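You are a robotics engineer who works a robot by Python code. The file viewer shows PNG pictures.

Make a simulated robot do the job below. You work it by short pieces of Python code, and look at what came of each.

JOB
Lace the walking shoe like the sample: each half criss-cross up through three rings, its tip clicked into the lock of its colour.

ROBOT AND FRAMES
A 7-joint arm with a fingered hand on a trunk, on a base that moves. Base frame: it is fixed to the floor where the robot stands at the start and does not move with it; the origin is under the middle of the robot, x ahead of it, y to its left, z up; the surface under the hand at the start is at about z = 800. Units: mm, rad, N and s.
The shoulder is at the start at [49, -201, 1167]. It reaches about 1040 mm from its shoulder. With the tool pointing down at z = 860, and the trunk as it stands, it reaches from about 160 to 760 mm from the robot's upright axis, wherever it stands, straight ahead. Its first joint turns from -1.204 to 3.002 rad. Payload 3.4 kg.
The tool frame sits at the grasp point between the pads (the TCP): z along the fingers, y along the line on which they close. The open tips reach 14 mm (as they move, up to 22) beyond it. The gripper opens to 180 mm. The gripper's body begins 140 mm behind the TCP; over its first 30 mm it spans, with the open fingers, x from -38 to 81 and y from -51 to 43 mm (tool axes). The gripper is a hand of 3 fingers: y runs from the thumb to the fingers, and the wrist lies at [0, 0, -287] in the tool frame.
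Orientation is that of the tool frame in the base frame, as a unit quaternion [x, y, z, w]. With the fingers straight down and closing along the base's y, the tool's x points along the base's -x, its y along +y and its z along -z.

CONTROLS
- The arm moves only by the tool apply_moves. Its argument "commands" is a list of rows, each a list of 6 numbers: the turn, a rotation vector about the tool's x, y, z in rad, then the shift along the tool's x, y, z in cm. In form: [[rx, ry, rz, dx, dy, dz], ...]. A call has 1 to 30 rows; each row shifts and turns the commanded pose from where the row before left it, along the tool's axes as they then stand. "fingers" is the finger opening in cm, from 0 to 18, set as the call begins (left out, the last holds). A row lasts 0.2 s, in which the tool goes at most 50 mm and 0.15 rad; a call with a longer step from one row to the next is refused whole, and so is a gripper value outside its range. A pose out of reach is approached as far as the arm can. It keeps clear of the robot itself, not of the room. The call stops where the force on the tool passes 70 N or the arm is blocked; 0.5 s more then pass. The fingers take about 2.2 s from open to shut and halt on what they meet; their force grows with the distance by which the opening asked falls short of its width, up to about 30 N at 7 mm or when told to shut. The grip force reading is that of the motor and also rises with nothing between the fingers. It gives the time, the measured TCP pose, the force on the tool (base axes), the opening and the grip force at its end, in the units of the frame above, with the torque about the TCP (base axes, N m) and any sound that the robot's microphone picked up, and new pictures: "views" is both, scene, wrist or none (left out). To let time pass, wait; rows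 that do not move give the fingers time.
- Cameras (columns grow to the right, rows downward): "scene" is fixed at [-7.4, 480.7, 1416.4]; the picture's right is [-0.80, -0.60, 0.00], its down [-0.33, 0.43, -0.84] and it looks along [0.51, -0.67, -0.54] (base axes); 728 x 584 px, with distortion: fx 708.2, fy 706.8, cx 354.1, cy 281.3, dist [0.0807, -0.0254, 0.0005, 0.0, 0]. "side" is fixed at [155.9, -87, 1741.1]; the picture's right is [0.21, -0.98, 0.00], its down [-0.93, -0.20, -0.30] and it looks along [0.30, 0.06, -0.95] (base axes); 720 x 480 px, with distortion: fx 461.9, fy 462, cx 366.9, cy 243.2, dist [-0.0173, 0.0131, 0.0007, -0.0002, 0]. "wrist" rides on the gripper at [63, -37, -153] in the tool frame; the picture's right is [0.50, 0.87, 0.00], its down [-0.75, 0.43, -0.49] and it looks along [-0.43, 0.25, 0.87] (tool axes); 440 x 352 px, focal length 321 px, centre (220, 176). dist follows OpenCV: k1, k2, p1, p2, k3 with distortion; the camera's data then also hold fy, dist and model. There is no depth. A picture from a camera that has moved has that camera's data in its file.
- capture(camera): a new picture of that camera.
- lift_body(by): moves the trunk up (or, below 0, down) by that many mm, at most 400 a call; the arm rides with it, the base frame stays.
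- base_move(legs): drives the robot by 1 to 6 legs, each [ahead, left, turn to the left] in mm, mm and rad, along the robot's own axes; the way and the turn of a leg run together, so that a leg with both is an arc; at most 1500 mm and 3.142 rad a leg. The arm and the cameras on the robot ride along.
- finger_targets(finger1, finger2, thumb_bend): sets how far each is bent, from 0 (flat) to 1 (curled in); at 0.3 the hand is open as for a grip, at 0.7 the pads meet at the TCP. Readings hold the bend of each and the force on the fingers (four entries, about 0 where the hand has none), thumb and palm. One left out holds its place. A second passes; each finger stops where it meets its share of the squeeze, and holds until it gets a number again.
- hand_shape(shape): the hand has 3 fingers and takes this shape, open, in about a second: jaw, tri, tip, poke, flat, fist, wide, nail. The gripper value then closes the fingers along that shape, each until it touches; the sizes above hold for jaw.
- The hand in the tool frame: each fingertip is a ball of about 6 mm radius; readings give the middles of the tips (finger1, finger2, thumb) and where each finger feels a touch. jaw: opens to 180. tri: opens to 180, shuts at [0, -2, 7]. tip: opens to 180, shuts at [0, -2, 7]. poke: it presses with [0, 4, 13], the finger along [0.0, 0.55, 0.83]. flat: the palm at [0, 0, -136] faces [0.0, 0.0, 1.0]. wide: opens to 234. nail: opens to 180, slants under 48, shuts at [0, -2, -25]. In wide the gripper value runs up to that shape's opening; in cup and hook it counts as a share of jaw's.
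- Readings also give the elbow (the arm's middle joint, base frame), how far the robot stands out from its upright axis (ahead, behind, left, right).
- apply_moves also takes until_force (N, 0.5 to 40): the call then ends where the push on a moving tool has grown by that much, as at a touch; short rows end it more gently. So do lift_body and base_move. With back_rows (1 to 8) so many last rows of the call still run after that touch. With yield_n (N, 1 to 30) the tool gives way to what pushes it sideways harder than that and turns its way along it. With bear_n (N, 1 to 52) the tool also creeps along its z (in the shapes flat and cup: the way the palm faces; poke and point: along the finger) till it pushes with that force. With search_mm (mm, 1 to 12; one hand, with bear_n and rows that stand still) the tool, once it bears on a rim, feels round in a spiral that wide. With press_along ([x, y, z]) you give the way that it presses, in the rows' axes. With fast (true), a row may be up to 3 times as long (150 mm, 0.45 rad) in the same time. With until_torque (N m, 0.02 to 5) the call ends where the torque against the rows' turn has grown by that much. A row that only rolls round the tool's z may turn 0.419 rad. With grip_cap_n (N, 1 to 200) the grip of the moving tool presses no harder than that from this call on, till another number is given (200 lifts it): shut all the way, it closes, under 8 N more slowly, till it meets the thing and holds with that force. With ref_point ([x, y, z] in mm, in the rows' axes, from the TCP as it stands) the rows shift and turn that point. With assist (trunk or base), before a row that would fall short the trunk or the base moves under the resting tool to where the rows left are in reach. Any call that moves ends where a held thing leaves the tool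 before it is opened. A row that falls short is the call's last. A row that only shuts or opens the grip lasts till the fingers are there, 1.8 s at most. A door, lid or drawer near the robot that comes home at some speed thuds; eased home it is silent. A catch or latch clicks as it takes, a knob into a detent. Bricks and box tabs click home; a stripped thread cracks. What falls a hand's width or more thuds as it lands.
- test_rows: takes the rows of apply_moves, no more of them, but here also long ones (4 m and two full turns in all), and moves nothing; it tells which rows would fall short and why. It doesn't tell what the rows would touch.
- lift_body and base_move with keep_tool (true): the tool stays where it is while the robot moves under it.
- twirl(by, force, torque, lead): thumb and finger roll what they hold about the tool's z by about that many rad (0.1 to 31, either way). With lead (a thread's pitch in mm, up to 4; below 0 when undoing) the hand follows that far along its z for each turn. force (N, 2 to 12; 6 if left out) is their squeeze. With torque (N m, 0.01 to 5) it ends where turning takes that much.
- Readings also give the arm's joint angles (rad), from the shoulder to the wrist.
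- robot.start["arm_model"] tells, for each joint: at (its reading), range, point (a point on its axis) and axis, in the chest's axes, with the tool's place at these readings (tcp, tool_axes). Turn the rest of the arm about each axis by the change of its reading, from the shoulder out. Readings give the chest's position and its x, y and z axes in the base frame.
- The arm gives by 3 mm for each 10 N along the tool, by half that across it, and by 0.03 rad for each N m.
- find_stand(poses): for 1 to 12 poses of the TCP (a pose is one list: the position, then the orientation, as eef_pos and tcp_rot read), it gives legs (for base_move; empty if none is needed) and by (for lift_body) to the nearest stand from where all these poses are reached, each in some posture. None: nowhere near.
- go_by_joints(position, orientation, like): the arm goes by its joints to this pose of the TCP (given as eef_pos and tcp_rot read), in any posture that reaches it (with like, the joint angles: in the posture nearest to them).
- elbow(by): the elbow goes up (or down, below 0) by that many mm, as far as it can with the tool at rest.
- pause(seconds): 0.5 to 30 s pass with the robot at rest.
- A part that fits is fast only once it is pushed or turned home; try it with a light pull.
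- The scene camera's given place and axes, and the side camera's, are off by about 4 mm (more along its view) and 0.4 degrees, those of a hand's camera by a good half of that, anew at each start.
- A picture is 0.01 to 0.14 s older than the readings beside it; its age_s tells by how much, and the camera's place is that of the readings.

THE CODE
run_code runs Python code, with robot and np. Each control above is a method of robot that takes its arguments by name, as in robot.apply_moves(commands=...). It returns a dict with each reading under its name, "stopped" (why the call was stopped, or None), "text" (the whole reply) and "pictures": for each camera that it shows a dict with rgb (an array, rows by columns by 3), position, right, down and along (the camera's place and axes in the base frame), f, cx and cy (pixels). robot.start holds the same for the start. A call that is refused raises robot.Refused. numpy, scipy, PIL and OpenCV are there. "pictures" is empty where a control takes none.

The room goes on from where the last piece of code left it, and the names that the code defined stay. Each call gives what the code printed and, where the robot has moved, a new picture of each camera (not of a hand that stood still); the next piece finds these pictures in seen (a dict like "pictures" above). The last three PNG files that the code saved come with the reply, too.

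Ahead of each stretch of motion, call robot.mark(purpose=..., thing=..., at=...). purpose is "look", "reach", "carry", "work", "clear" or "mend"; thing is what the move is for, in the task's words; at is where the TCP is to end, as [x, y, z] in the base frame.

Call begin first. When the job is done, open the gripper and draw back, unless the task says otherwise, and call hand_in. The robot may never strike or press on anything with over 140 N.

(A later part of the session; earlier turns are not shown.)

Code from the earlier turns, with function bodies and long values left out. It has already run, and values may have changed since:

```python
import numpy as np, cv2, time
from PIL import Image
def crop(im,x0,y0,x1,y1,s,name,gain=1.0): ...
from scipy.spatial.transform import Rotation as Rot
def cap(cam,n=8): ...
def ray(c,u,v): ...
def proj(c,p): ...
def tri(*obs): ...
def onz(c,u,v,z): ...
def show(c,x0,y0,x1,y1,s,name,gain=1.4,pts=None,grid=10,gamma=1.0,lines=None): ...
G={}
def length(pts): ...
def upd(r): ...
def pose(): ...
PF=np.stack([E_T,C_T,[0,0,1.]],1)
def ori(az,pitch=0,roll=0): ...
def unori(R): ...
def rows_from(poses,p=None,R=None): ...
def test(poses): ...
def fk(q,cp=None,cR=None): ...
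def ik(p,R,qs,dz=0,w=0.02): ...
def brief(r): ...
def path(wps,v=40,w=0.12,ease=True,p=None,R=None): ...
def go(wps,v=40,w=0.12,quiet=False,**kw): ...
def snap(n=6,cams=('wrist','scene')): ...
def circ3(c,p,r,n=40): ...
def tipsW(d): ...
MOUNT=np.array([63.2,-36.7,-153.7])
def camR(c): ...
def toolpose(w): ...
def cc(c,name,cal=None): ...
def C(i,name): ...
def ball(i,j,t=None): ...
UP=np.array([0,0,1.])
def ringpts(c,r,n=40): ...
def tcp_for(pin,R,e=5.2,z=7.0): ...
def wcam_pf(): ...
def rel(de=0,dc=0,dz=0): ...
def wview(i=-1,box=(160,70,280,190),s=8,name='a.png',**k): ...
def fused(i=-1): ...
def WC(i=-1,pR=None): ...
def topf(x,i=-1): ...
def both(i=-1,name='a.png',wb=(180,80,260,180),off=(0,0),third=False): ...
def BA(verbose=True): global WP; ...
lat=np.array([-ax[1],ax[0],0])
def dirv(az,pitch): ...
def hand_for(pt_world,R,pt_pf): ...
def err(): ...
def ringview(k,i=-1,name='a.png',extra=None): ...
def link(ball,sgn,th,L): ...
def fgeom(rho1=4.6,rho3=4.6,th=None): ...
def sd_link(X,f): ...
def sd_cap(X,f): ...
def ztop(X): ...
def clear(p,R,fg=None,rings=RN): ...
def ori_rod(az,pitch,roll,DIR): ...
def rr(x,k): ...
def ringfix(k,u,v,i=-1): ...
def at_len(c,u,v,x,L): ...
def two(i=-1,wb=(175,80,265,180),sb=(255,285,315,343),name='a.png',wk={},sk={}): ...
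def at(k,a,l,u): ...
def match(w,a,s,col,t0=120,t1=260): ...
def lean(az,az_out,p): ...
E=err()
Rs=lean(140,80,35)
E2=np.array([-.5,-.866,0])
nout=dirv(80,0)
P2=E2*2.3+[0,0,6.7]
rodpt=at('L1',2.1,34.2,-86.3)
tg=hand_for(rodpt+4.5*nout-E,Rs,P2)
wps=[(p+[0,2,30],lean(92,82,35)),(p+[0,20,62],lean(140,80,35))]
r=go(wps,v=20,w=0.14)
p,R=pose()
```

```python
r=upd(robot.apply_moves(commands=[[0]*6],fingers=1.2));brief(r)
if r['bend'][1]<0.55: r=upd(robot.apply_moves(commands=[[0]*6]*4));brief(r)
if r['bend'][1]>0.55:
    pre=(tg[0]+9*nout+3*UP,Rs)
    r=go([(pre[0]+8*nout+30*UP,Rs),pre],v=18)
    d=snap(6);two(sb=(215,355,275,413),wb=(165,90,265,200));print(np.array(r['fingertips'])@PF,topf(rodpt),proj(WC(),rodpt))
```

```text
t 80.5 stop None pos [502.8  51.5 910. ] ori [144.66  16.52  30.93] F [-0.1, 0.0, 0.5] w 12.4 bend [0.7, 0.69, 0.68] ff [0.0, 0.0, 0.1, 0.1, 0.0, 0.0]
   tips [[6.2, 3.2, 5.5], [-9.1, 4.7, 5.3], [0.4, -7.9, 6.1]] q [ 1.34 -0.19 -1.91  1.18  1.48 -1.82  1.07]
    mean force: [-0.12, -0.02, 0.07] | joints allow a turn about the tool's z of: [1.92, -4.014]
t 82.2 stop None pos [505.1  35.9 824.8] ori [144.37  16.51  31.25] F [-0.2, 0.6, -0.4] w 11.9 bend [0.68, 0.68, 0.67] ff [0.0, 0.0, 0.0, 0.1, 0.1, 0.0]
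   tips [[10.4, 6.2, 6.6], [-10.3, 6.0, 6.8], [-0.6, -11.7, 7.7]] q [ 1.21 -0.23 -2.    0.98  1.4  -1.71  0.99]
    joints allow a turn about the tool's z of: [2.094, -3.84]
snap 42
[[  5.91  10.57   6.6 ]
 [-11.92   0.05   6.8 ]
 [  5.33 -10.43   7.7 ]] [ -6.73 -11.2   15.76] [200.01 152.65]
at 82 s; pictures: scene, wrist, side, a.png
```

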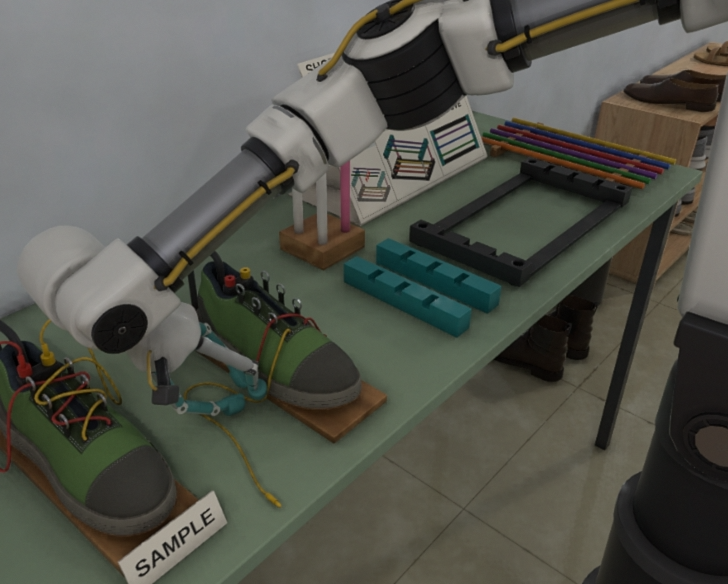

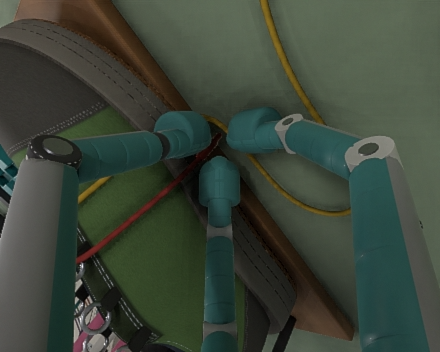

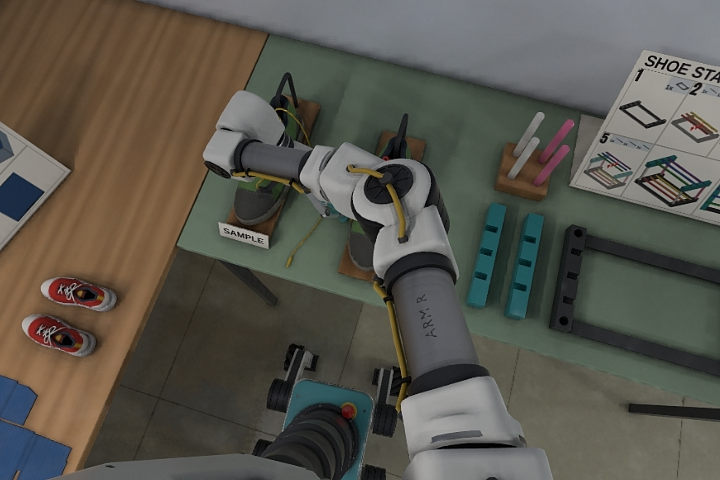

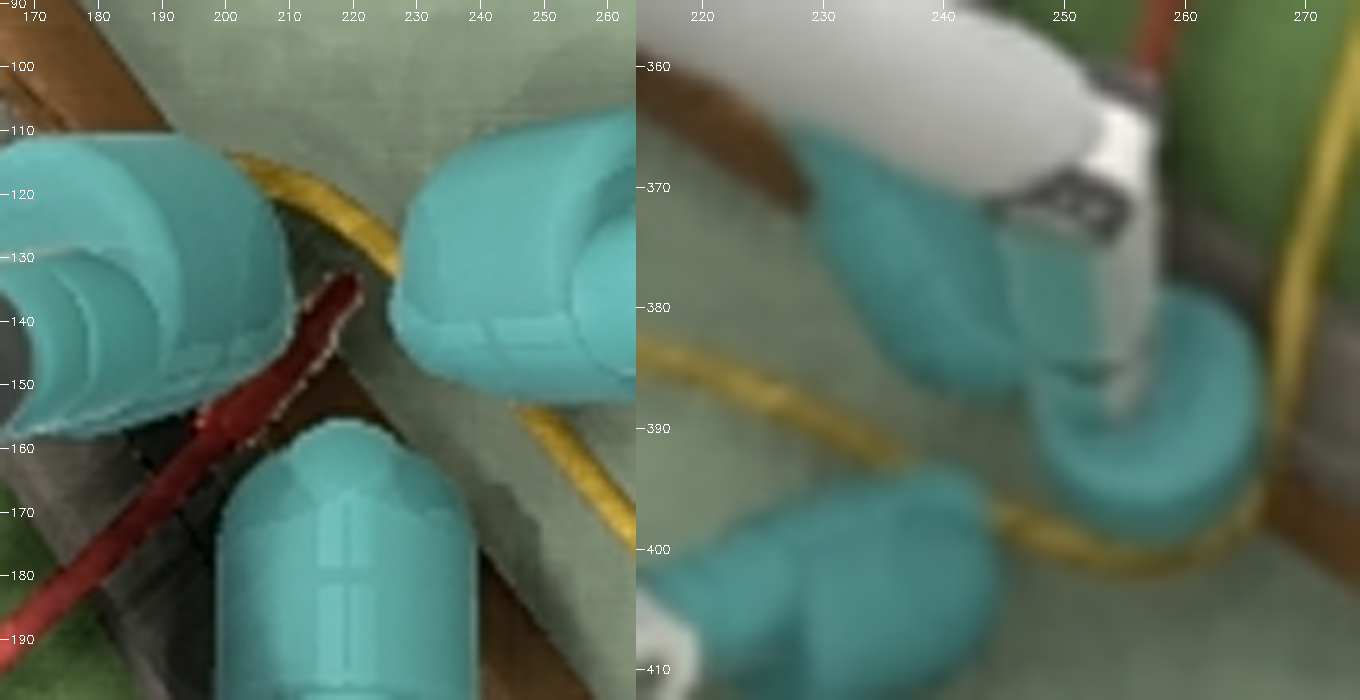

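```python
w=WC();nz=onz(w,220.3,133.3,800.4);rear=onz(w,198.3,158,824.6);print(rr(nz,'L1'),rr(rear,'L1'))
E=err();rodpt=rear+(nz-rear)*4.6/24.3
tg=hand_for(rodpt+4.5*nout-E,Rs,P2);p,R=pose();print(tg[0]-p)
poses=[(tg[0]+nout*k,Rs) for k in (6.5,4.5,3,1.5,0,-1.5,-3,-4.5)]
r=upd(robot.apply_moves(commands=rows_from(poses),until_force=4));brief(r)
d=snap(3);a=wview(name=None,box=(165,100,265,200),s=6.5);print((fused()[0]-E-tg[0])@nout)
Image.fromarray(a).save('a.png')
```

```text
[   2.77   37.14 -105.65] [  2.79  36.17 -81.45]
[-0.7  -7.29 -1.  ]
t 84.2 stop stopped in row 8: the force on the tool changed by as much as was asked; the commanded pose now lies on the row's line, as far along as the tool got pos [503.   29.8 825. ] ori [145.03  16.93  31.33] F [-0.1, 1.8, 0.1] w 11.5 bend [0.68, 0.68, 0.67] ff [0.0, 0.0, 0.1, 0.1, 2.7, 0.1]
   tips [[10.4, 6.2, 6.6], [-10.3, 6.0, 6.8], [-0.6, -11.7, 7.7]] q [ 1.21 -0.21 -2.    1.02  1.39 -1.71  1.  ]
    touch: [-, -, [-4.1, -12.5, 14.7]] | joints allow a turn about the tool's z of: [2.094, -3.84] | stopped in row 8: the force on the tool changed by as much as was asked; the commanded pose now lies on the row's line, as far along as the tool got
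snap 43
1.220572649354124
at 84 s; pictures: scene, wrist, side, a.png
```

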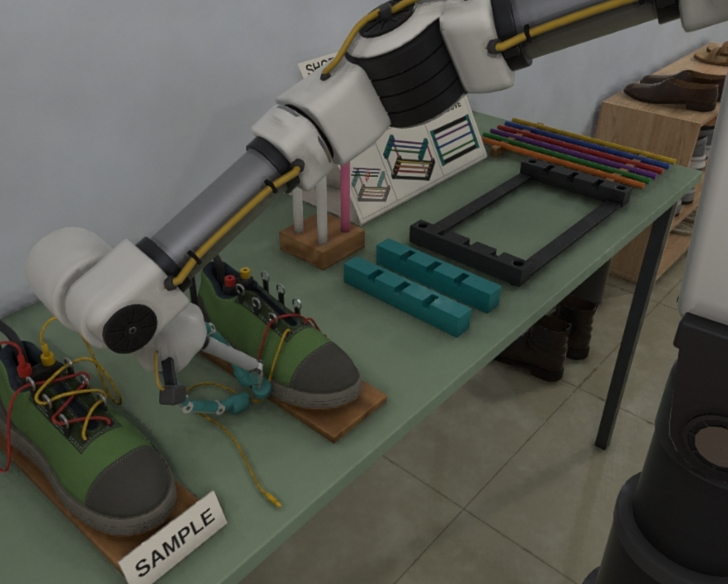

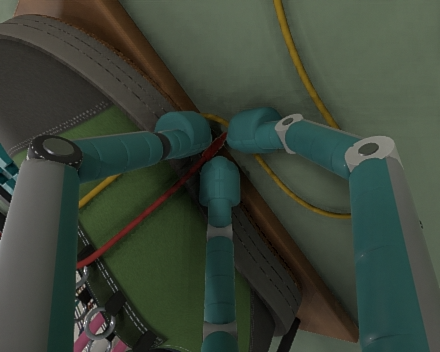

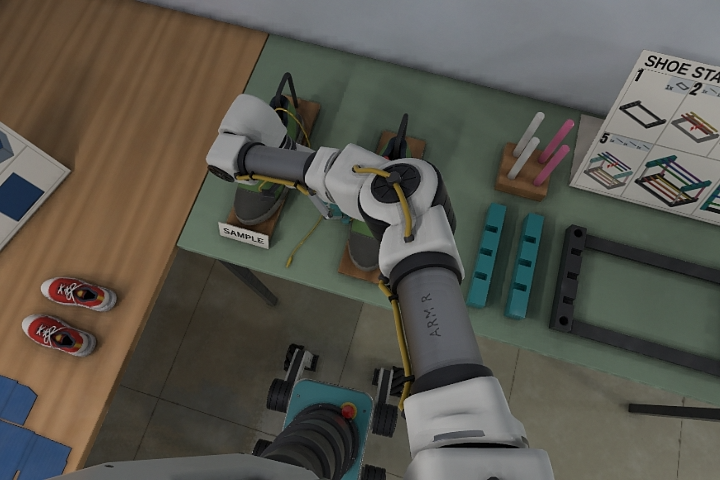

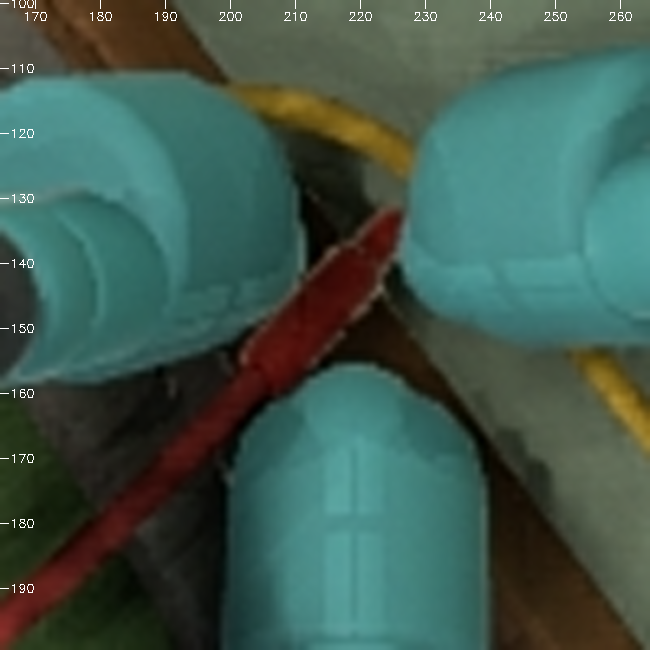

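```python
p,R=pose()
r=upd(robot.finger_targets(finger2=0.69,thumb_bend=0.69));brief(r)
p,R=pose()
r=upd(robot.apply_moves(commands=rows_from([(p-nout*1.7-0.6*UP,R),(p-nout*3.3-1.0*UP,R)])));brief(r)
r=upd(robot.finger_targets(finger2=0.715,thumb_bend=0.715));brief(r);print(np.array(r['fingertips'])@PF)
d=snap(3);a=wview(box=(165,100,265,200),s=6.5)
```

```text
t 85.0 stop None pos [503.4  29.3 825.7] ori [145.03  16.93  31.33] F [-0.2, -0.1, -0.5] w 2.4 bend [0.68, 0.69, 0.69] ff [0.1, 0.0, 0.1, 0.0, 0.1, 0.0]
   tips [[10.4, 6.2, 6.6], [-6.6, 4.7, 6.1], [0.0, -8.4, 7.3]] q [ 1.21 -0.21 -2.    1.02  1.39 -1.71  1.  ]
    mean force: [-0.22, 0.76, 0.22]
t 86.0 stop None pos [503.5  29.  826.1] ori [145.07  16.9   31.2 ] F [1.5, 5.2, 2.1] w 2.3 bend [0.68, 0.69, 0.7] ff [0.1, 0.2, 0.1, 0.0, 4.2, 0.0]
   tips [[10.4, 6.2, 6.6], [-7.9, 4.7, 7.0], [-0.4, -8.4, 7.9]] q [ 1.21 -0.21 -2.    1.03  1.39 -1.71  1.  ]
    touch: [-, [-8.2, -1.0, 10.3], [-4.2, -9.3, 14.4]] | joints allow a turn about the tool's z of: [2.094, -4.014]
t 87.1 stop None pos [504.1  27.1 825.3] ori [145.05  16.93  31.45] F [2.5, 1.4, -0.7] w 0.2 bend [0.68, 0.7, 0.71] ff [0.0, 5.6, 0.0, 0.1, 4.9, 0.0]
   tips [[10.4, 6.2, 6.6], [-5.0, 4.8, 5.3], [0.0, -2.1, 5.7]] q [ 1.21 -0.21 -2.    1.03  1.39 -1.71  1.  ]
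    mean force: [0.58, 2.18, 0.8] | touch: [-, [-5.6, -0.4, 10.9], [-3.8, -3.1, 8.8]]
[[ 5.91 10.57  6.6 ]
 [-6.73  1.66  5.3 ]
 [ 1.05 -1.82  5.7 ]]
snap 44
at 87 s; pictures: scene, wrist, side, a.png
```

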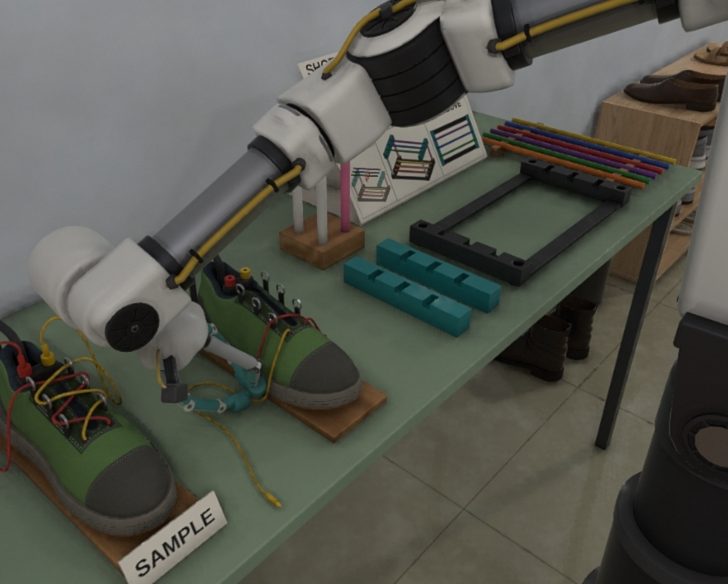

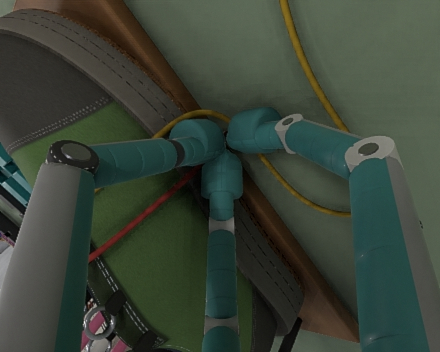

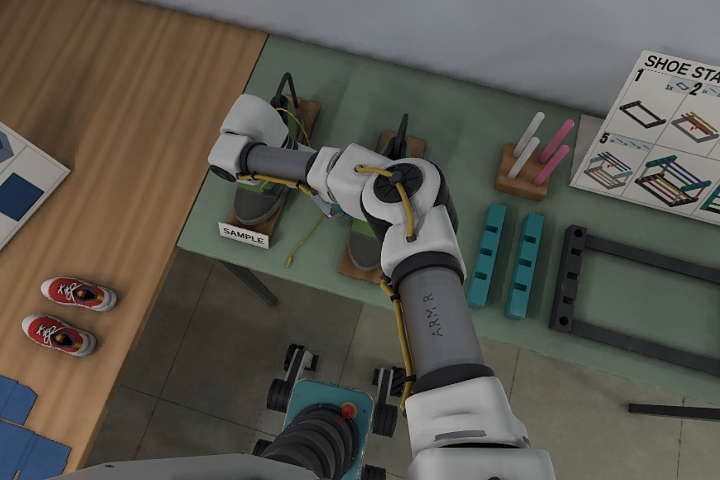

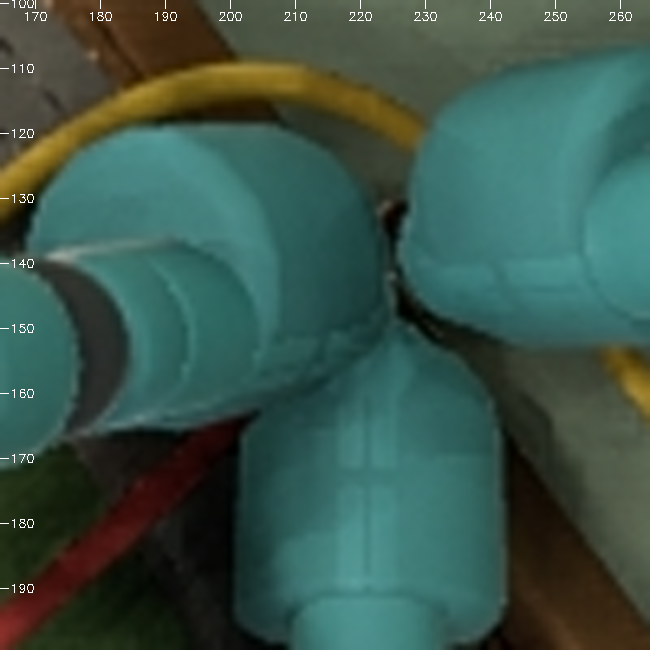

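```python
robot.mark(purpose='carry',thing='red lace tip',at=[405,65,835])
p,R=pose()
r=upd(robot.apply_moves(commands=rows_from([(p+nout*l+UP*u,R) for l,u in [(2.5,1),(6,5),(11,12),(17,20)]])));brief(r);print(np.array(r['fingertips'])@PF)
d=snap(5);two(sb=(215,355,275,413),wb=(165,100,265,200))
```

```text
t 88.4 stop None pos [506.8  43.4 843.6] ori [145.05  16.93  31.45] F [-0.1, -0.2, 0.9] w 0.2 bend [0.68, 0.7, 0.7] ff [0.0, 4.7, 0.0, 0.1, 5.7, 0.0]
   tips [[10.4, 6.2, 6.6], [-7.1, 0.2, 5.7], [-0.3, -5.1, 6.8]] q [ 1.23 -0.24 -1.98  1.    1.4  -1.74  0.99]
    touch: [-, [-7.2, -3.1, 12.7], [-3.8, -5.5, 12.1]] | joints allow a turn about the tool's z of: [2.094, -3.84]
[[ 5.91 10.57  6.6 ]
 [-6.25 -3.38  5.7 ]
 [ 2.29 -4.57  6.8 ]]
snap 45
at 88 s; pictures: scene, wrist, side, a.png
```

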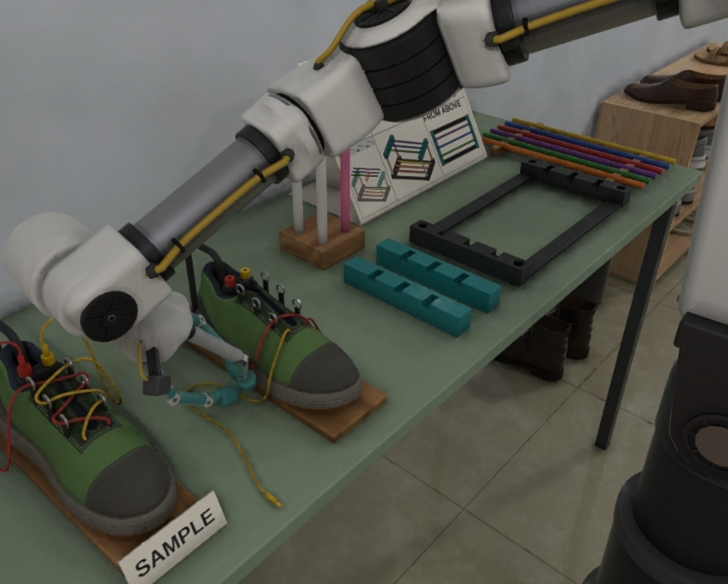

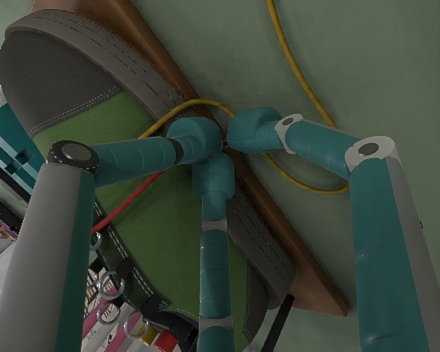

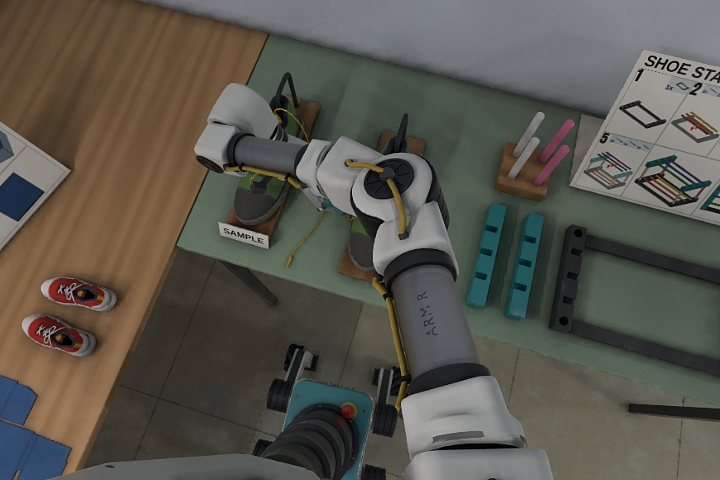

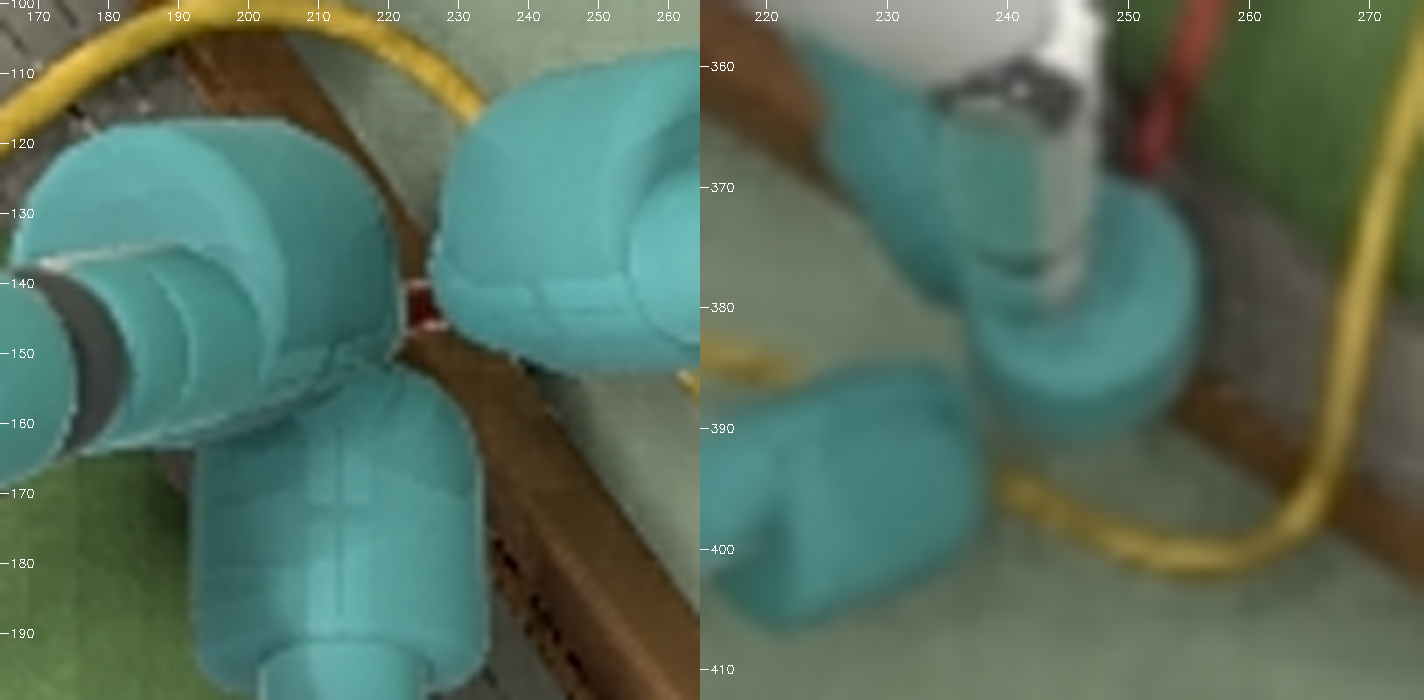

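```python
wps=[((485,66,875),lean(160,80,24)),((430,74,880),lean(210,80,8)),((384,74,858),ori(248)),((394,68,834),ori(250))]
test(wps)
r=go(wps,v=22,w=0.14);print(np.array(r['fingertips'])@PF)
d=snap(6);both(wb=(165,95,275,205))
```

```text
every row is in reach
fingertips at the last pose, as now bent (base frame): [[381.0, 66.0, 827.0], [398.0, 73.0, 828.0], [396.0, 64.0, 827.0]]
t 92.8 stop None pos [392.6  67.6 835.4] ori [249.77   0.01  -0.16] F [0.2, 0.0, 0.3] w 0.3 bend [0.68, 0.7, 0.7] ff [0.0, 5.1, 0.0, 0.0, 5.8, 0.0]
   tips [[10.4, 6.2, 6.6], [-7.1, 0.2, 5.7], [-0.3, -5.1, 6.8]] q [ 1.34  0.25 -2.04  1.96  1.13 -1.19 -0.42]
    touch: [-, [-6.6, -2.8, 11.7], [-4.1, -5.9, 12.9]] | joints allow a turn about the tool's z of: [4.538, -2.793]
[[ 5.91 10.57  6.6 ]
 [-6.25 -3.38  5.7 ]
 [ 2.29 -4.57  6.8 ]]
snap 46
at 93 s; pictures: scene, wrist, side, a.png
```

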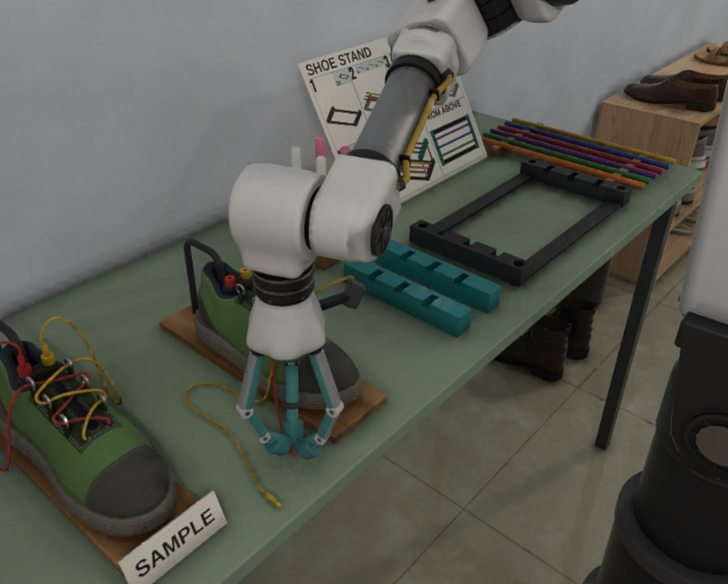

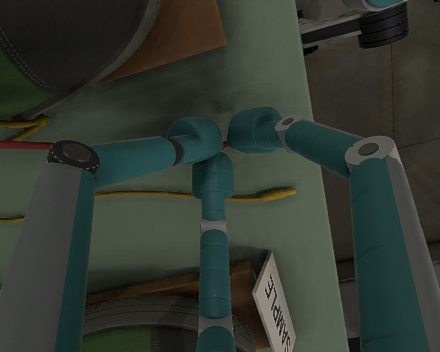

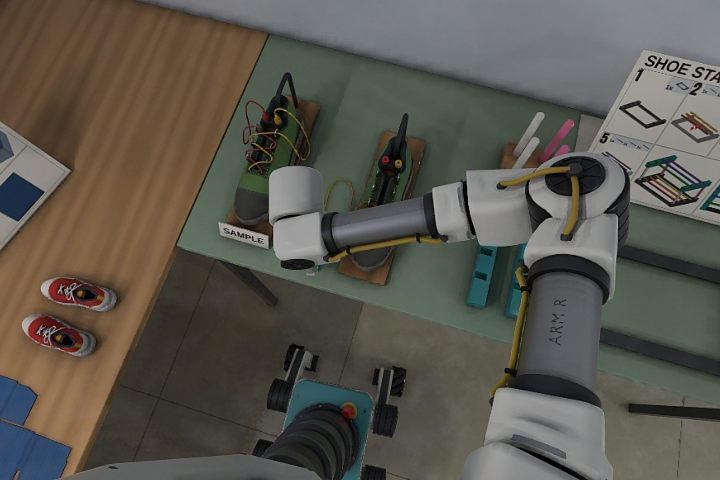

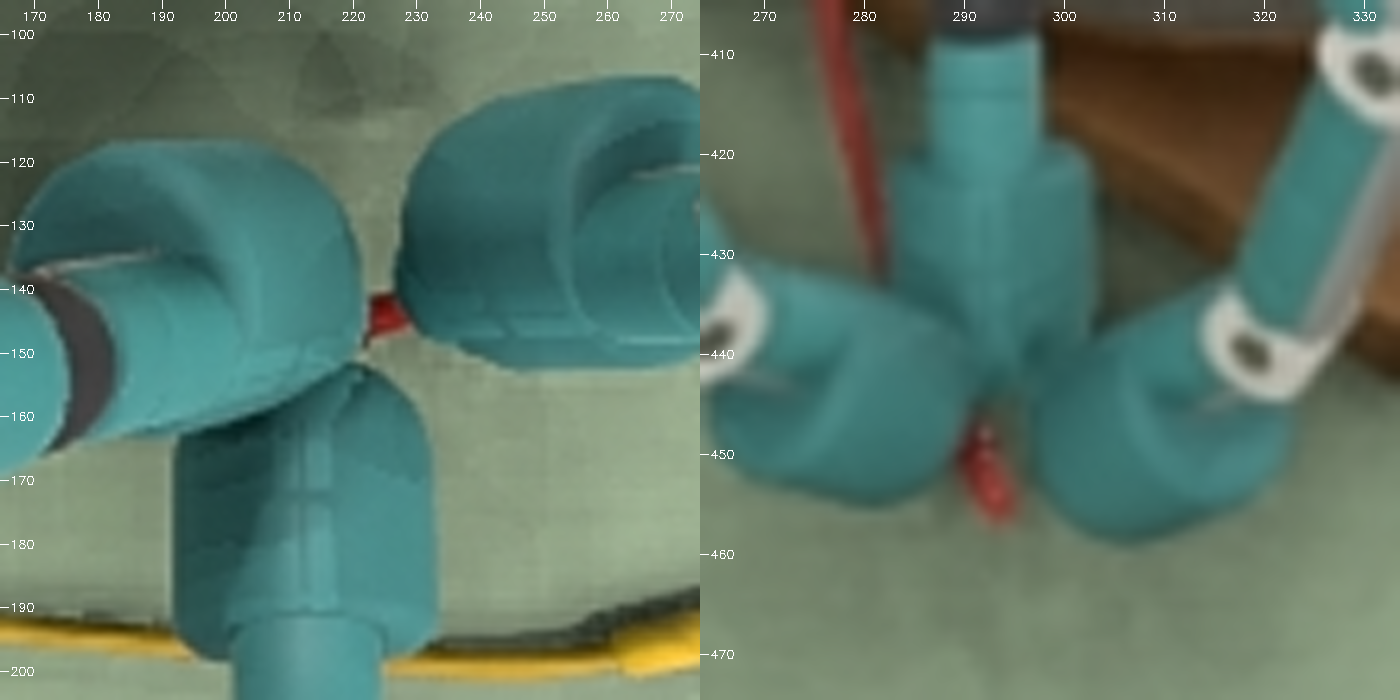

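```python
p,R=pose()
r=go([(p+[8,-3,-9.5],R)],v=6)
r=upd(robot.apply_moves(commands=[[0]*6],fingers=2.0))
robot.mark(purpose='reach',thing='red lace tip',at=[403,63,815])
p,R=pose()
r=go([(p+[0,0,14],ori(235)),(p+[4,-1,16],ori(163))],v=10,w=0.14)
r=upd(robot.finger_targets(finger2=0.18));brief(r)
r=upd(robot.pause(seconds=1.0))
d=snap(6);both(wb=(165,65,275,175))
```

```text
t 94.0 stop None pos [400.4  64.5 825.1] ori [249.77   0.01  -0.16] F [-0.4, 0.4, -0.1] w 0.3 bend [0.68, 0.7, 0.7] ff [0.0, 5.1, 0.0, 0.1, 5.8, 0.0]
   tips [[10.4, 6.2, 6.6], [-7.1, 0.2, 5.7], [-0.3, -5.1, 6.8]] q [ 1.33  0.25 -2.05  1.92  1.13 -1.18 -0.45]
    touch: [-, [-6.5, -3.2, 10.8], [-4.3, -5.7, 12.8]] | joints allow a turn about the tool's z of: [4.538, -2.793]
t 98.1 stop None pos [404.3  62.6 841.5] ori [163.33   0.11   0.01] F [-0.1, -0.9, -0.9] w 19.2 bend [0.66, 0.66, 0.66] ff [0.0, 0.1, 0.0, 0.1, 0.1, 0.0]
   tips [[14.6, 7.2, 6.8], [-14.1, 7.7, 7.3], [-0.4, -15.7, 7.7]] q [ 1.15  0.31 -1.82  1.93  1.04 -1.39  0.97]
    joints allow a turn about the tool's z of: [2.967, -4.189]
t 99.5 stop None pos [404.7  62.6 841.6] ori [163.33   0.11   0.01] F [-0.6, -0.7, 0.0] w 13.2 bend [0.66, 0.46, 0.66] ff [0.0, 0.0, 0.1, 0.0, 0.0, 0.0]
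   tips [[14.6, 7.2, 6.8], [-52.4, 30.0, 11.3], [-0.4, -15.7, 7.7]] q [ 1.15  0.31 -1.82  1.93  1.04 -1.39  0.96]
    mean force: [0.44, -0.07, 0.03]
snap 47
at 101 s; pictures: scene, wrist, side, a.png
```

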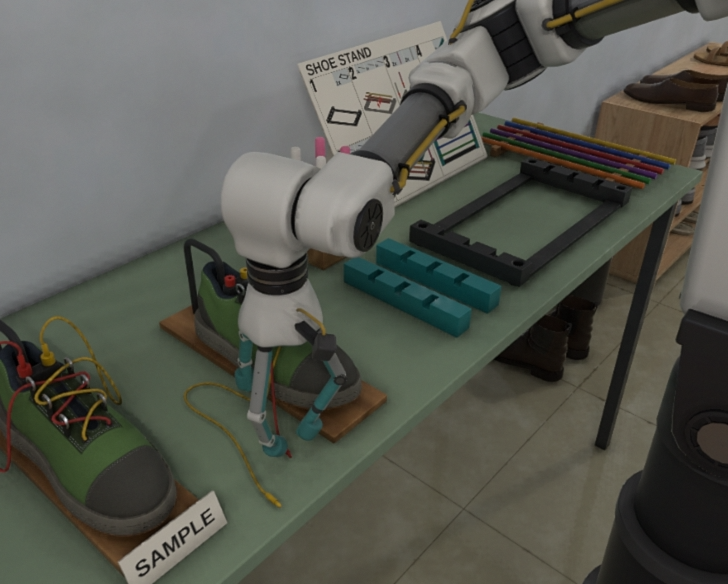

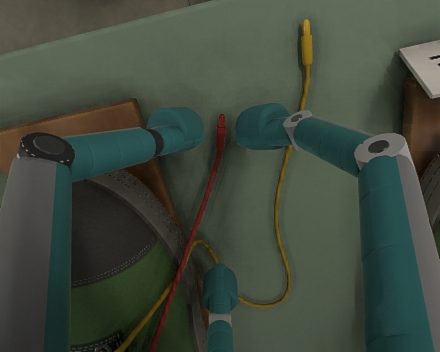

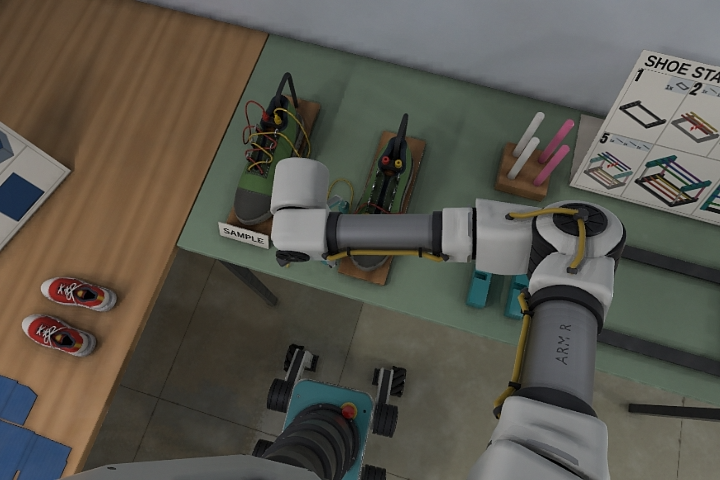

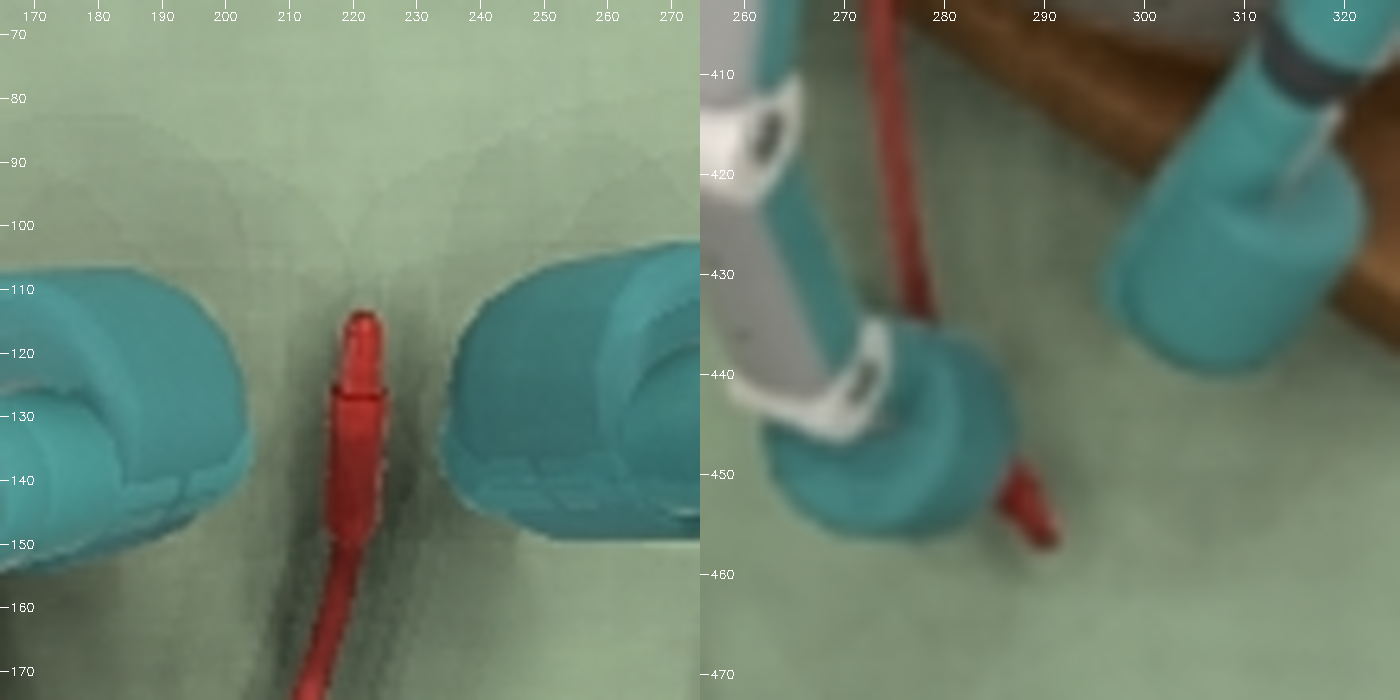

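```python
def table_target(npx,rpx,e_rear=2.0,i=-1):
    w=WC(i);n=onz(w,*npx,802.9);b=onz(w,*rpx,802.9);dr=n-b;L=np.linalg.norm(dr);dr/=L
    az=np.degrees(np.arctan2(dr[1],dr[0]))%360;Rg=ori(az);mid=(n+b)/2
    t=mid-dr*(12.4+e_rear)-Rg@PF@np.array([0,0.25,0]);t[2]=815.2
    print('tip length',round(L,1),'az',round(az,1),'tcp',t)
    return t-err(),Rg
def table_down(t,Rg):
    poses=path([(t+[0,0,8],Rg)],12)+[(t+[0,0,z],Rg) for z in (5,3,1.5,0.3,-0.7,-1.7,-2.7)]
    n=len(poses)-7
    r=upd(robot.apply_moves(commands=rows_from(poses),until_force=2.2));brief(r);return r
def close_on(b=0.714,need=4.0,tries=2):
    for k in range(tries):
        r=upd(robot.finger_targets(finger1=b,thumb_bend=b));brief(r)
        if min(r['finger forces'][0],r['finger forces'][4])>=need*0.75: break
    print(np.array(r['fingertips'])@PF);return r
x,e=tri((WC(),221.7,113.5),(C(-1,'scene'),290.7,457.7));print(x,e)
t,Rg=table_target((221.7,113.5),(219.5,150.3))
r=table_down(t,Rg)
d=snap(3);wview(box=(180,80,260,180),s=6);print(fused()[0])
```

```text
[397.26  66.87 799.52] [0.0, 0.0]
tip length 25.2 az 160.1 tcp [421.46  57.72 815.2 ]
t 103.6 stop stopped in row 11: the force on the tool changed by as much as was asked; the commanded pose now lies on the row's line, as far along as the tool got pos [420.3  59.6 814.9] ori [159.69  -0.33  -0.14] F [-0.4, 0.5, 0.9] w 13.3 bend [0.66, 0.18, 0.66] ff [0.0, 0.1, 0.0, 0.0, 0.2, 0.0]
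   tips [[14.6, 7.2, 6.8], [-99.2, 57.3, 0.1], [-0.4, -15.7, 7.7]] q [ 1.11  0.31 -1.82  1.84  1.03 -1.35  0.96]
    joints allow a turn about the tool's z of: [2.967, -4.189] | stopped in row 11: the force on the tool changed by as much as was asked; the commanded pose now lies on the row's line, as far along as the tool got
snap 48
[420.68  59.7  814.5 ]
at 104 s; pictures: scene, wrist, side, a.png
```

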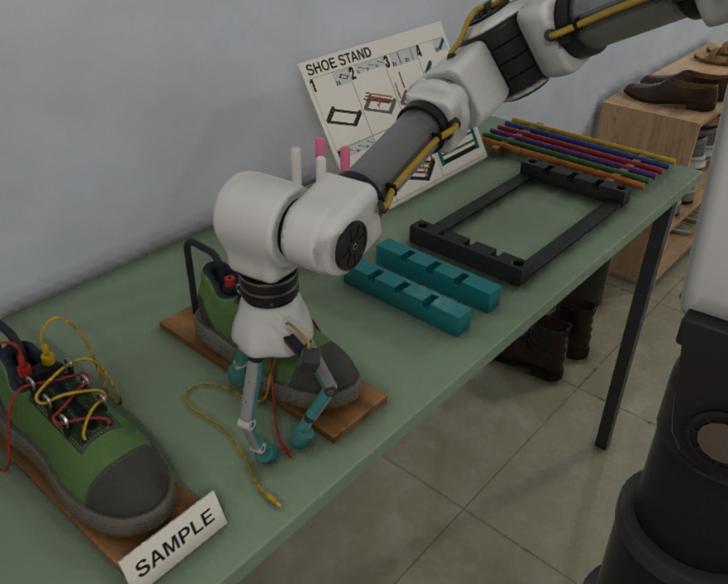

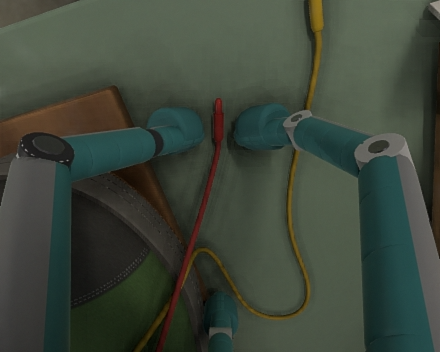

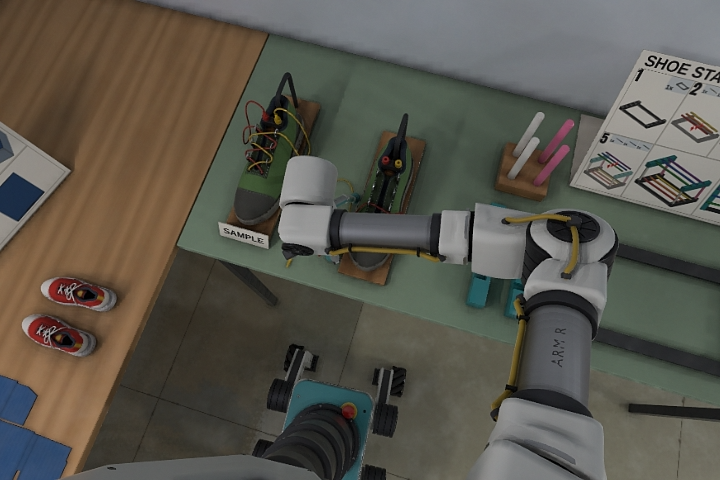

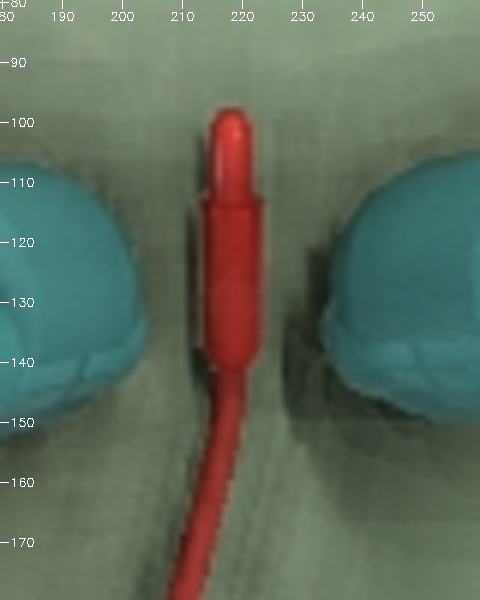

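```python
r=close_on()
robot.mark(purpose='work',thing='red lace, drawn through the first left ring',at=[400,170,1230])
p,R=pose()
r=upd(robot.apply_moves(commands=rows_from([(p+[0,0,z],R) for z in (3,9,18,30,40)])));brief(r);print(np.array(r['fingertips'])@PF)
d=snap(6);both()
```

```text
t 104.9 stop None pos [420.6  59.7 815.2] ori [159.69  -0.33  -0.14] F [0.0, 0.7, -0.2] w 0.0 bend [0.7, 0.18, 0.71] ff [6.1, 0.0, 0.0, 0.0, 5.2, 0.0]
   tips [[3.6, 2.1, 6.3], [-99.2, 57.3, 0.1], [-1.0, -3.6, 5.9]] q [ 1.11  0.31 -1.81  1.84  1.03 -1.35  0.96]
    mean force: [-0.35, -0.13, 0.71] | touch: [[4.9, -0.2, 11.8], -, [3.5, -2.2, 10.7]]
[[   2.07    3.62    6.3 ]
 [-114.56    0.02    0.1 ]
 [   0.93   -3.62    5.9 ]]
t 106.4 stop None pos [421.8  59.2 854.4] ori [159.69  -0.33  -0.14] F [-0.2, 0.0, 0.3] w 0.0 bend [0.7, 0.18, 0.69] ff [6.1, 0.1, 0.0, 0.0, 5.2, 0.0]
   tips [[5.5, 2.0, 7.6], [-99.2, 57.3, 0.1], [0.4, -4.7, 6.7]] q [ 1.16  0.33 -1.77  1.92  1.08 -1.41  0.98]
    touch: [[5.4, -2.1, 11.4], -, [3.1, -5.3, 11.0]] | joints allow a turn about the tool's z of: [2.618, -4.189]
[[   3.76    4.48    7.6 ]
 [-114.56    0.02    0.1 ]
 [   2.7    -3.87    6.7 ]]
snap 49
at 106 s; pictures: scene, wrist, side, a.png
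```

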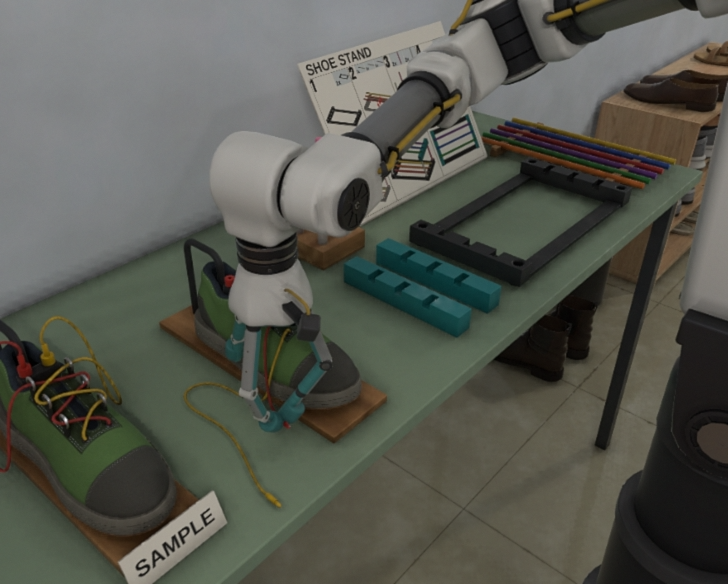

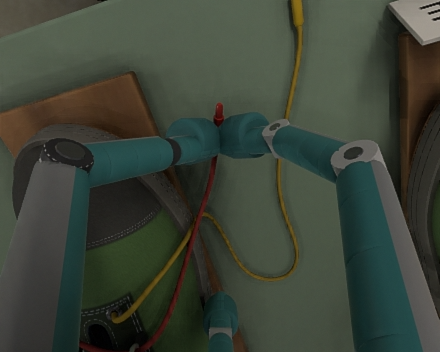

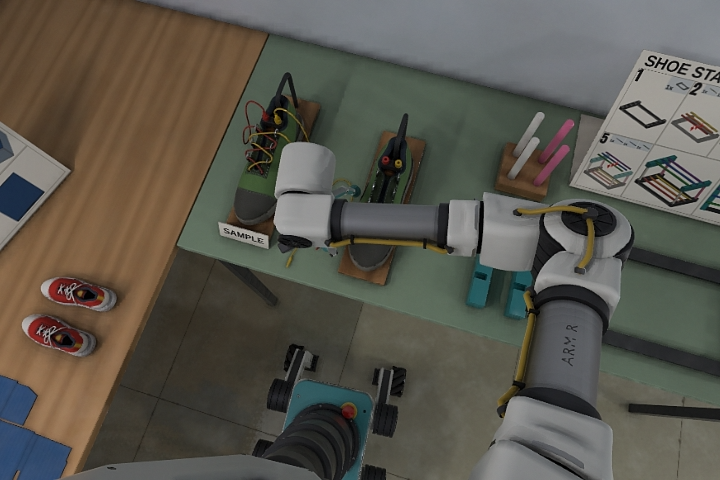

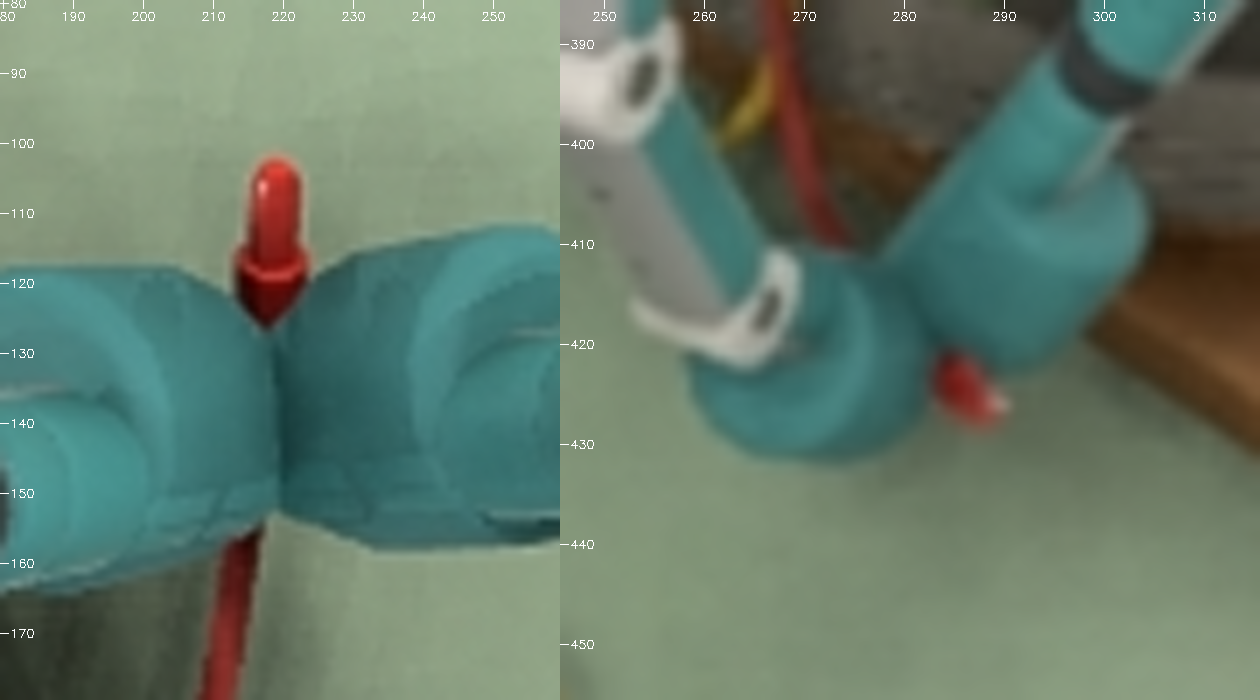

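```python
wps=[((425,75,930),ori(160)),((425,125,1215),ori(160))]
test(wps)
r=go(wps,v=28,w=0.14);print(np.array(r['fingertips'])@PF)
d=snap(6,('wrist','scene','side'));print(np.linalg.norm(fused()[0]-G['L1']))
a=show(d['scene'],230,270,350,360,7,None,1.7);b=wview(name=None,box=(185,85,255,175),s=7)
Image.fromarray(np.hstack([a,b])).save('a.png')
```

```text
every row is in reach
fingertips at the last pose, as now bent (base frame): [[421.0, 132.0, 1208.0], [530.0, 88.0, 1215.0], [419.0, 124.0, 1209.0]]
t 109.9 stop None pos [ 421.1  127.5 1215.1] ori [160.31  -0.01   0.11] F [-0.5, -0.4, -0.1] w 0.0 bend [0.71, 0.18, 0.69] ff [6.5, 0.0, 0.0, 0.1, 5.5, 0.1]
   tips [[5.5, 2.0, 7.6], [-99.2, 57.3, 0.1], [0.4, -4.7, 6.7]] q [ 1.75  0.17 -1.38  1.93  1.8  -1.72  1.09]
    touch: [[4.3, -1.8, 11.4], -, [2.4, -4.8, 11.4]] | joints allow a turn about the tool's z of: [2.618, -4.014]
[[   3.76    4.48    7.6 ]
 [-114.56    0.02    0.1 ]
 [   2.7    -3.87    6.7 ]]
snap 50
349.68927002535025
at 110 s; pictures: scene, wrist, side, a.png
```

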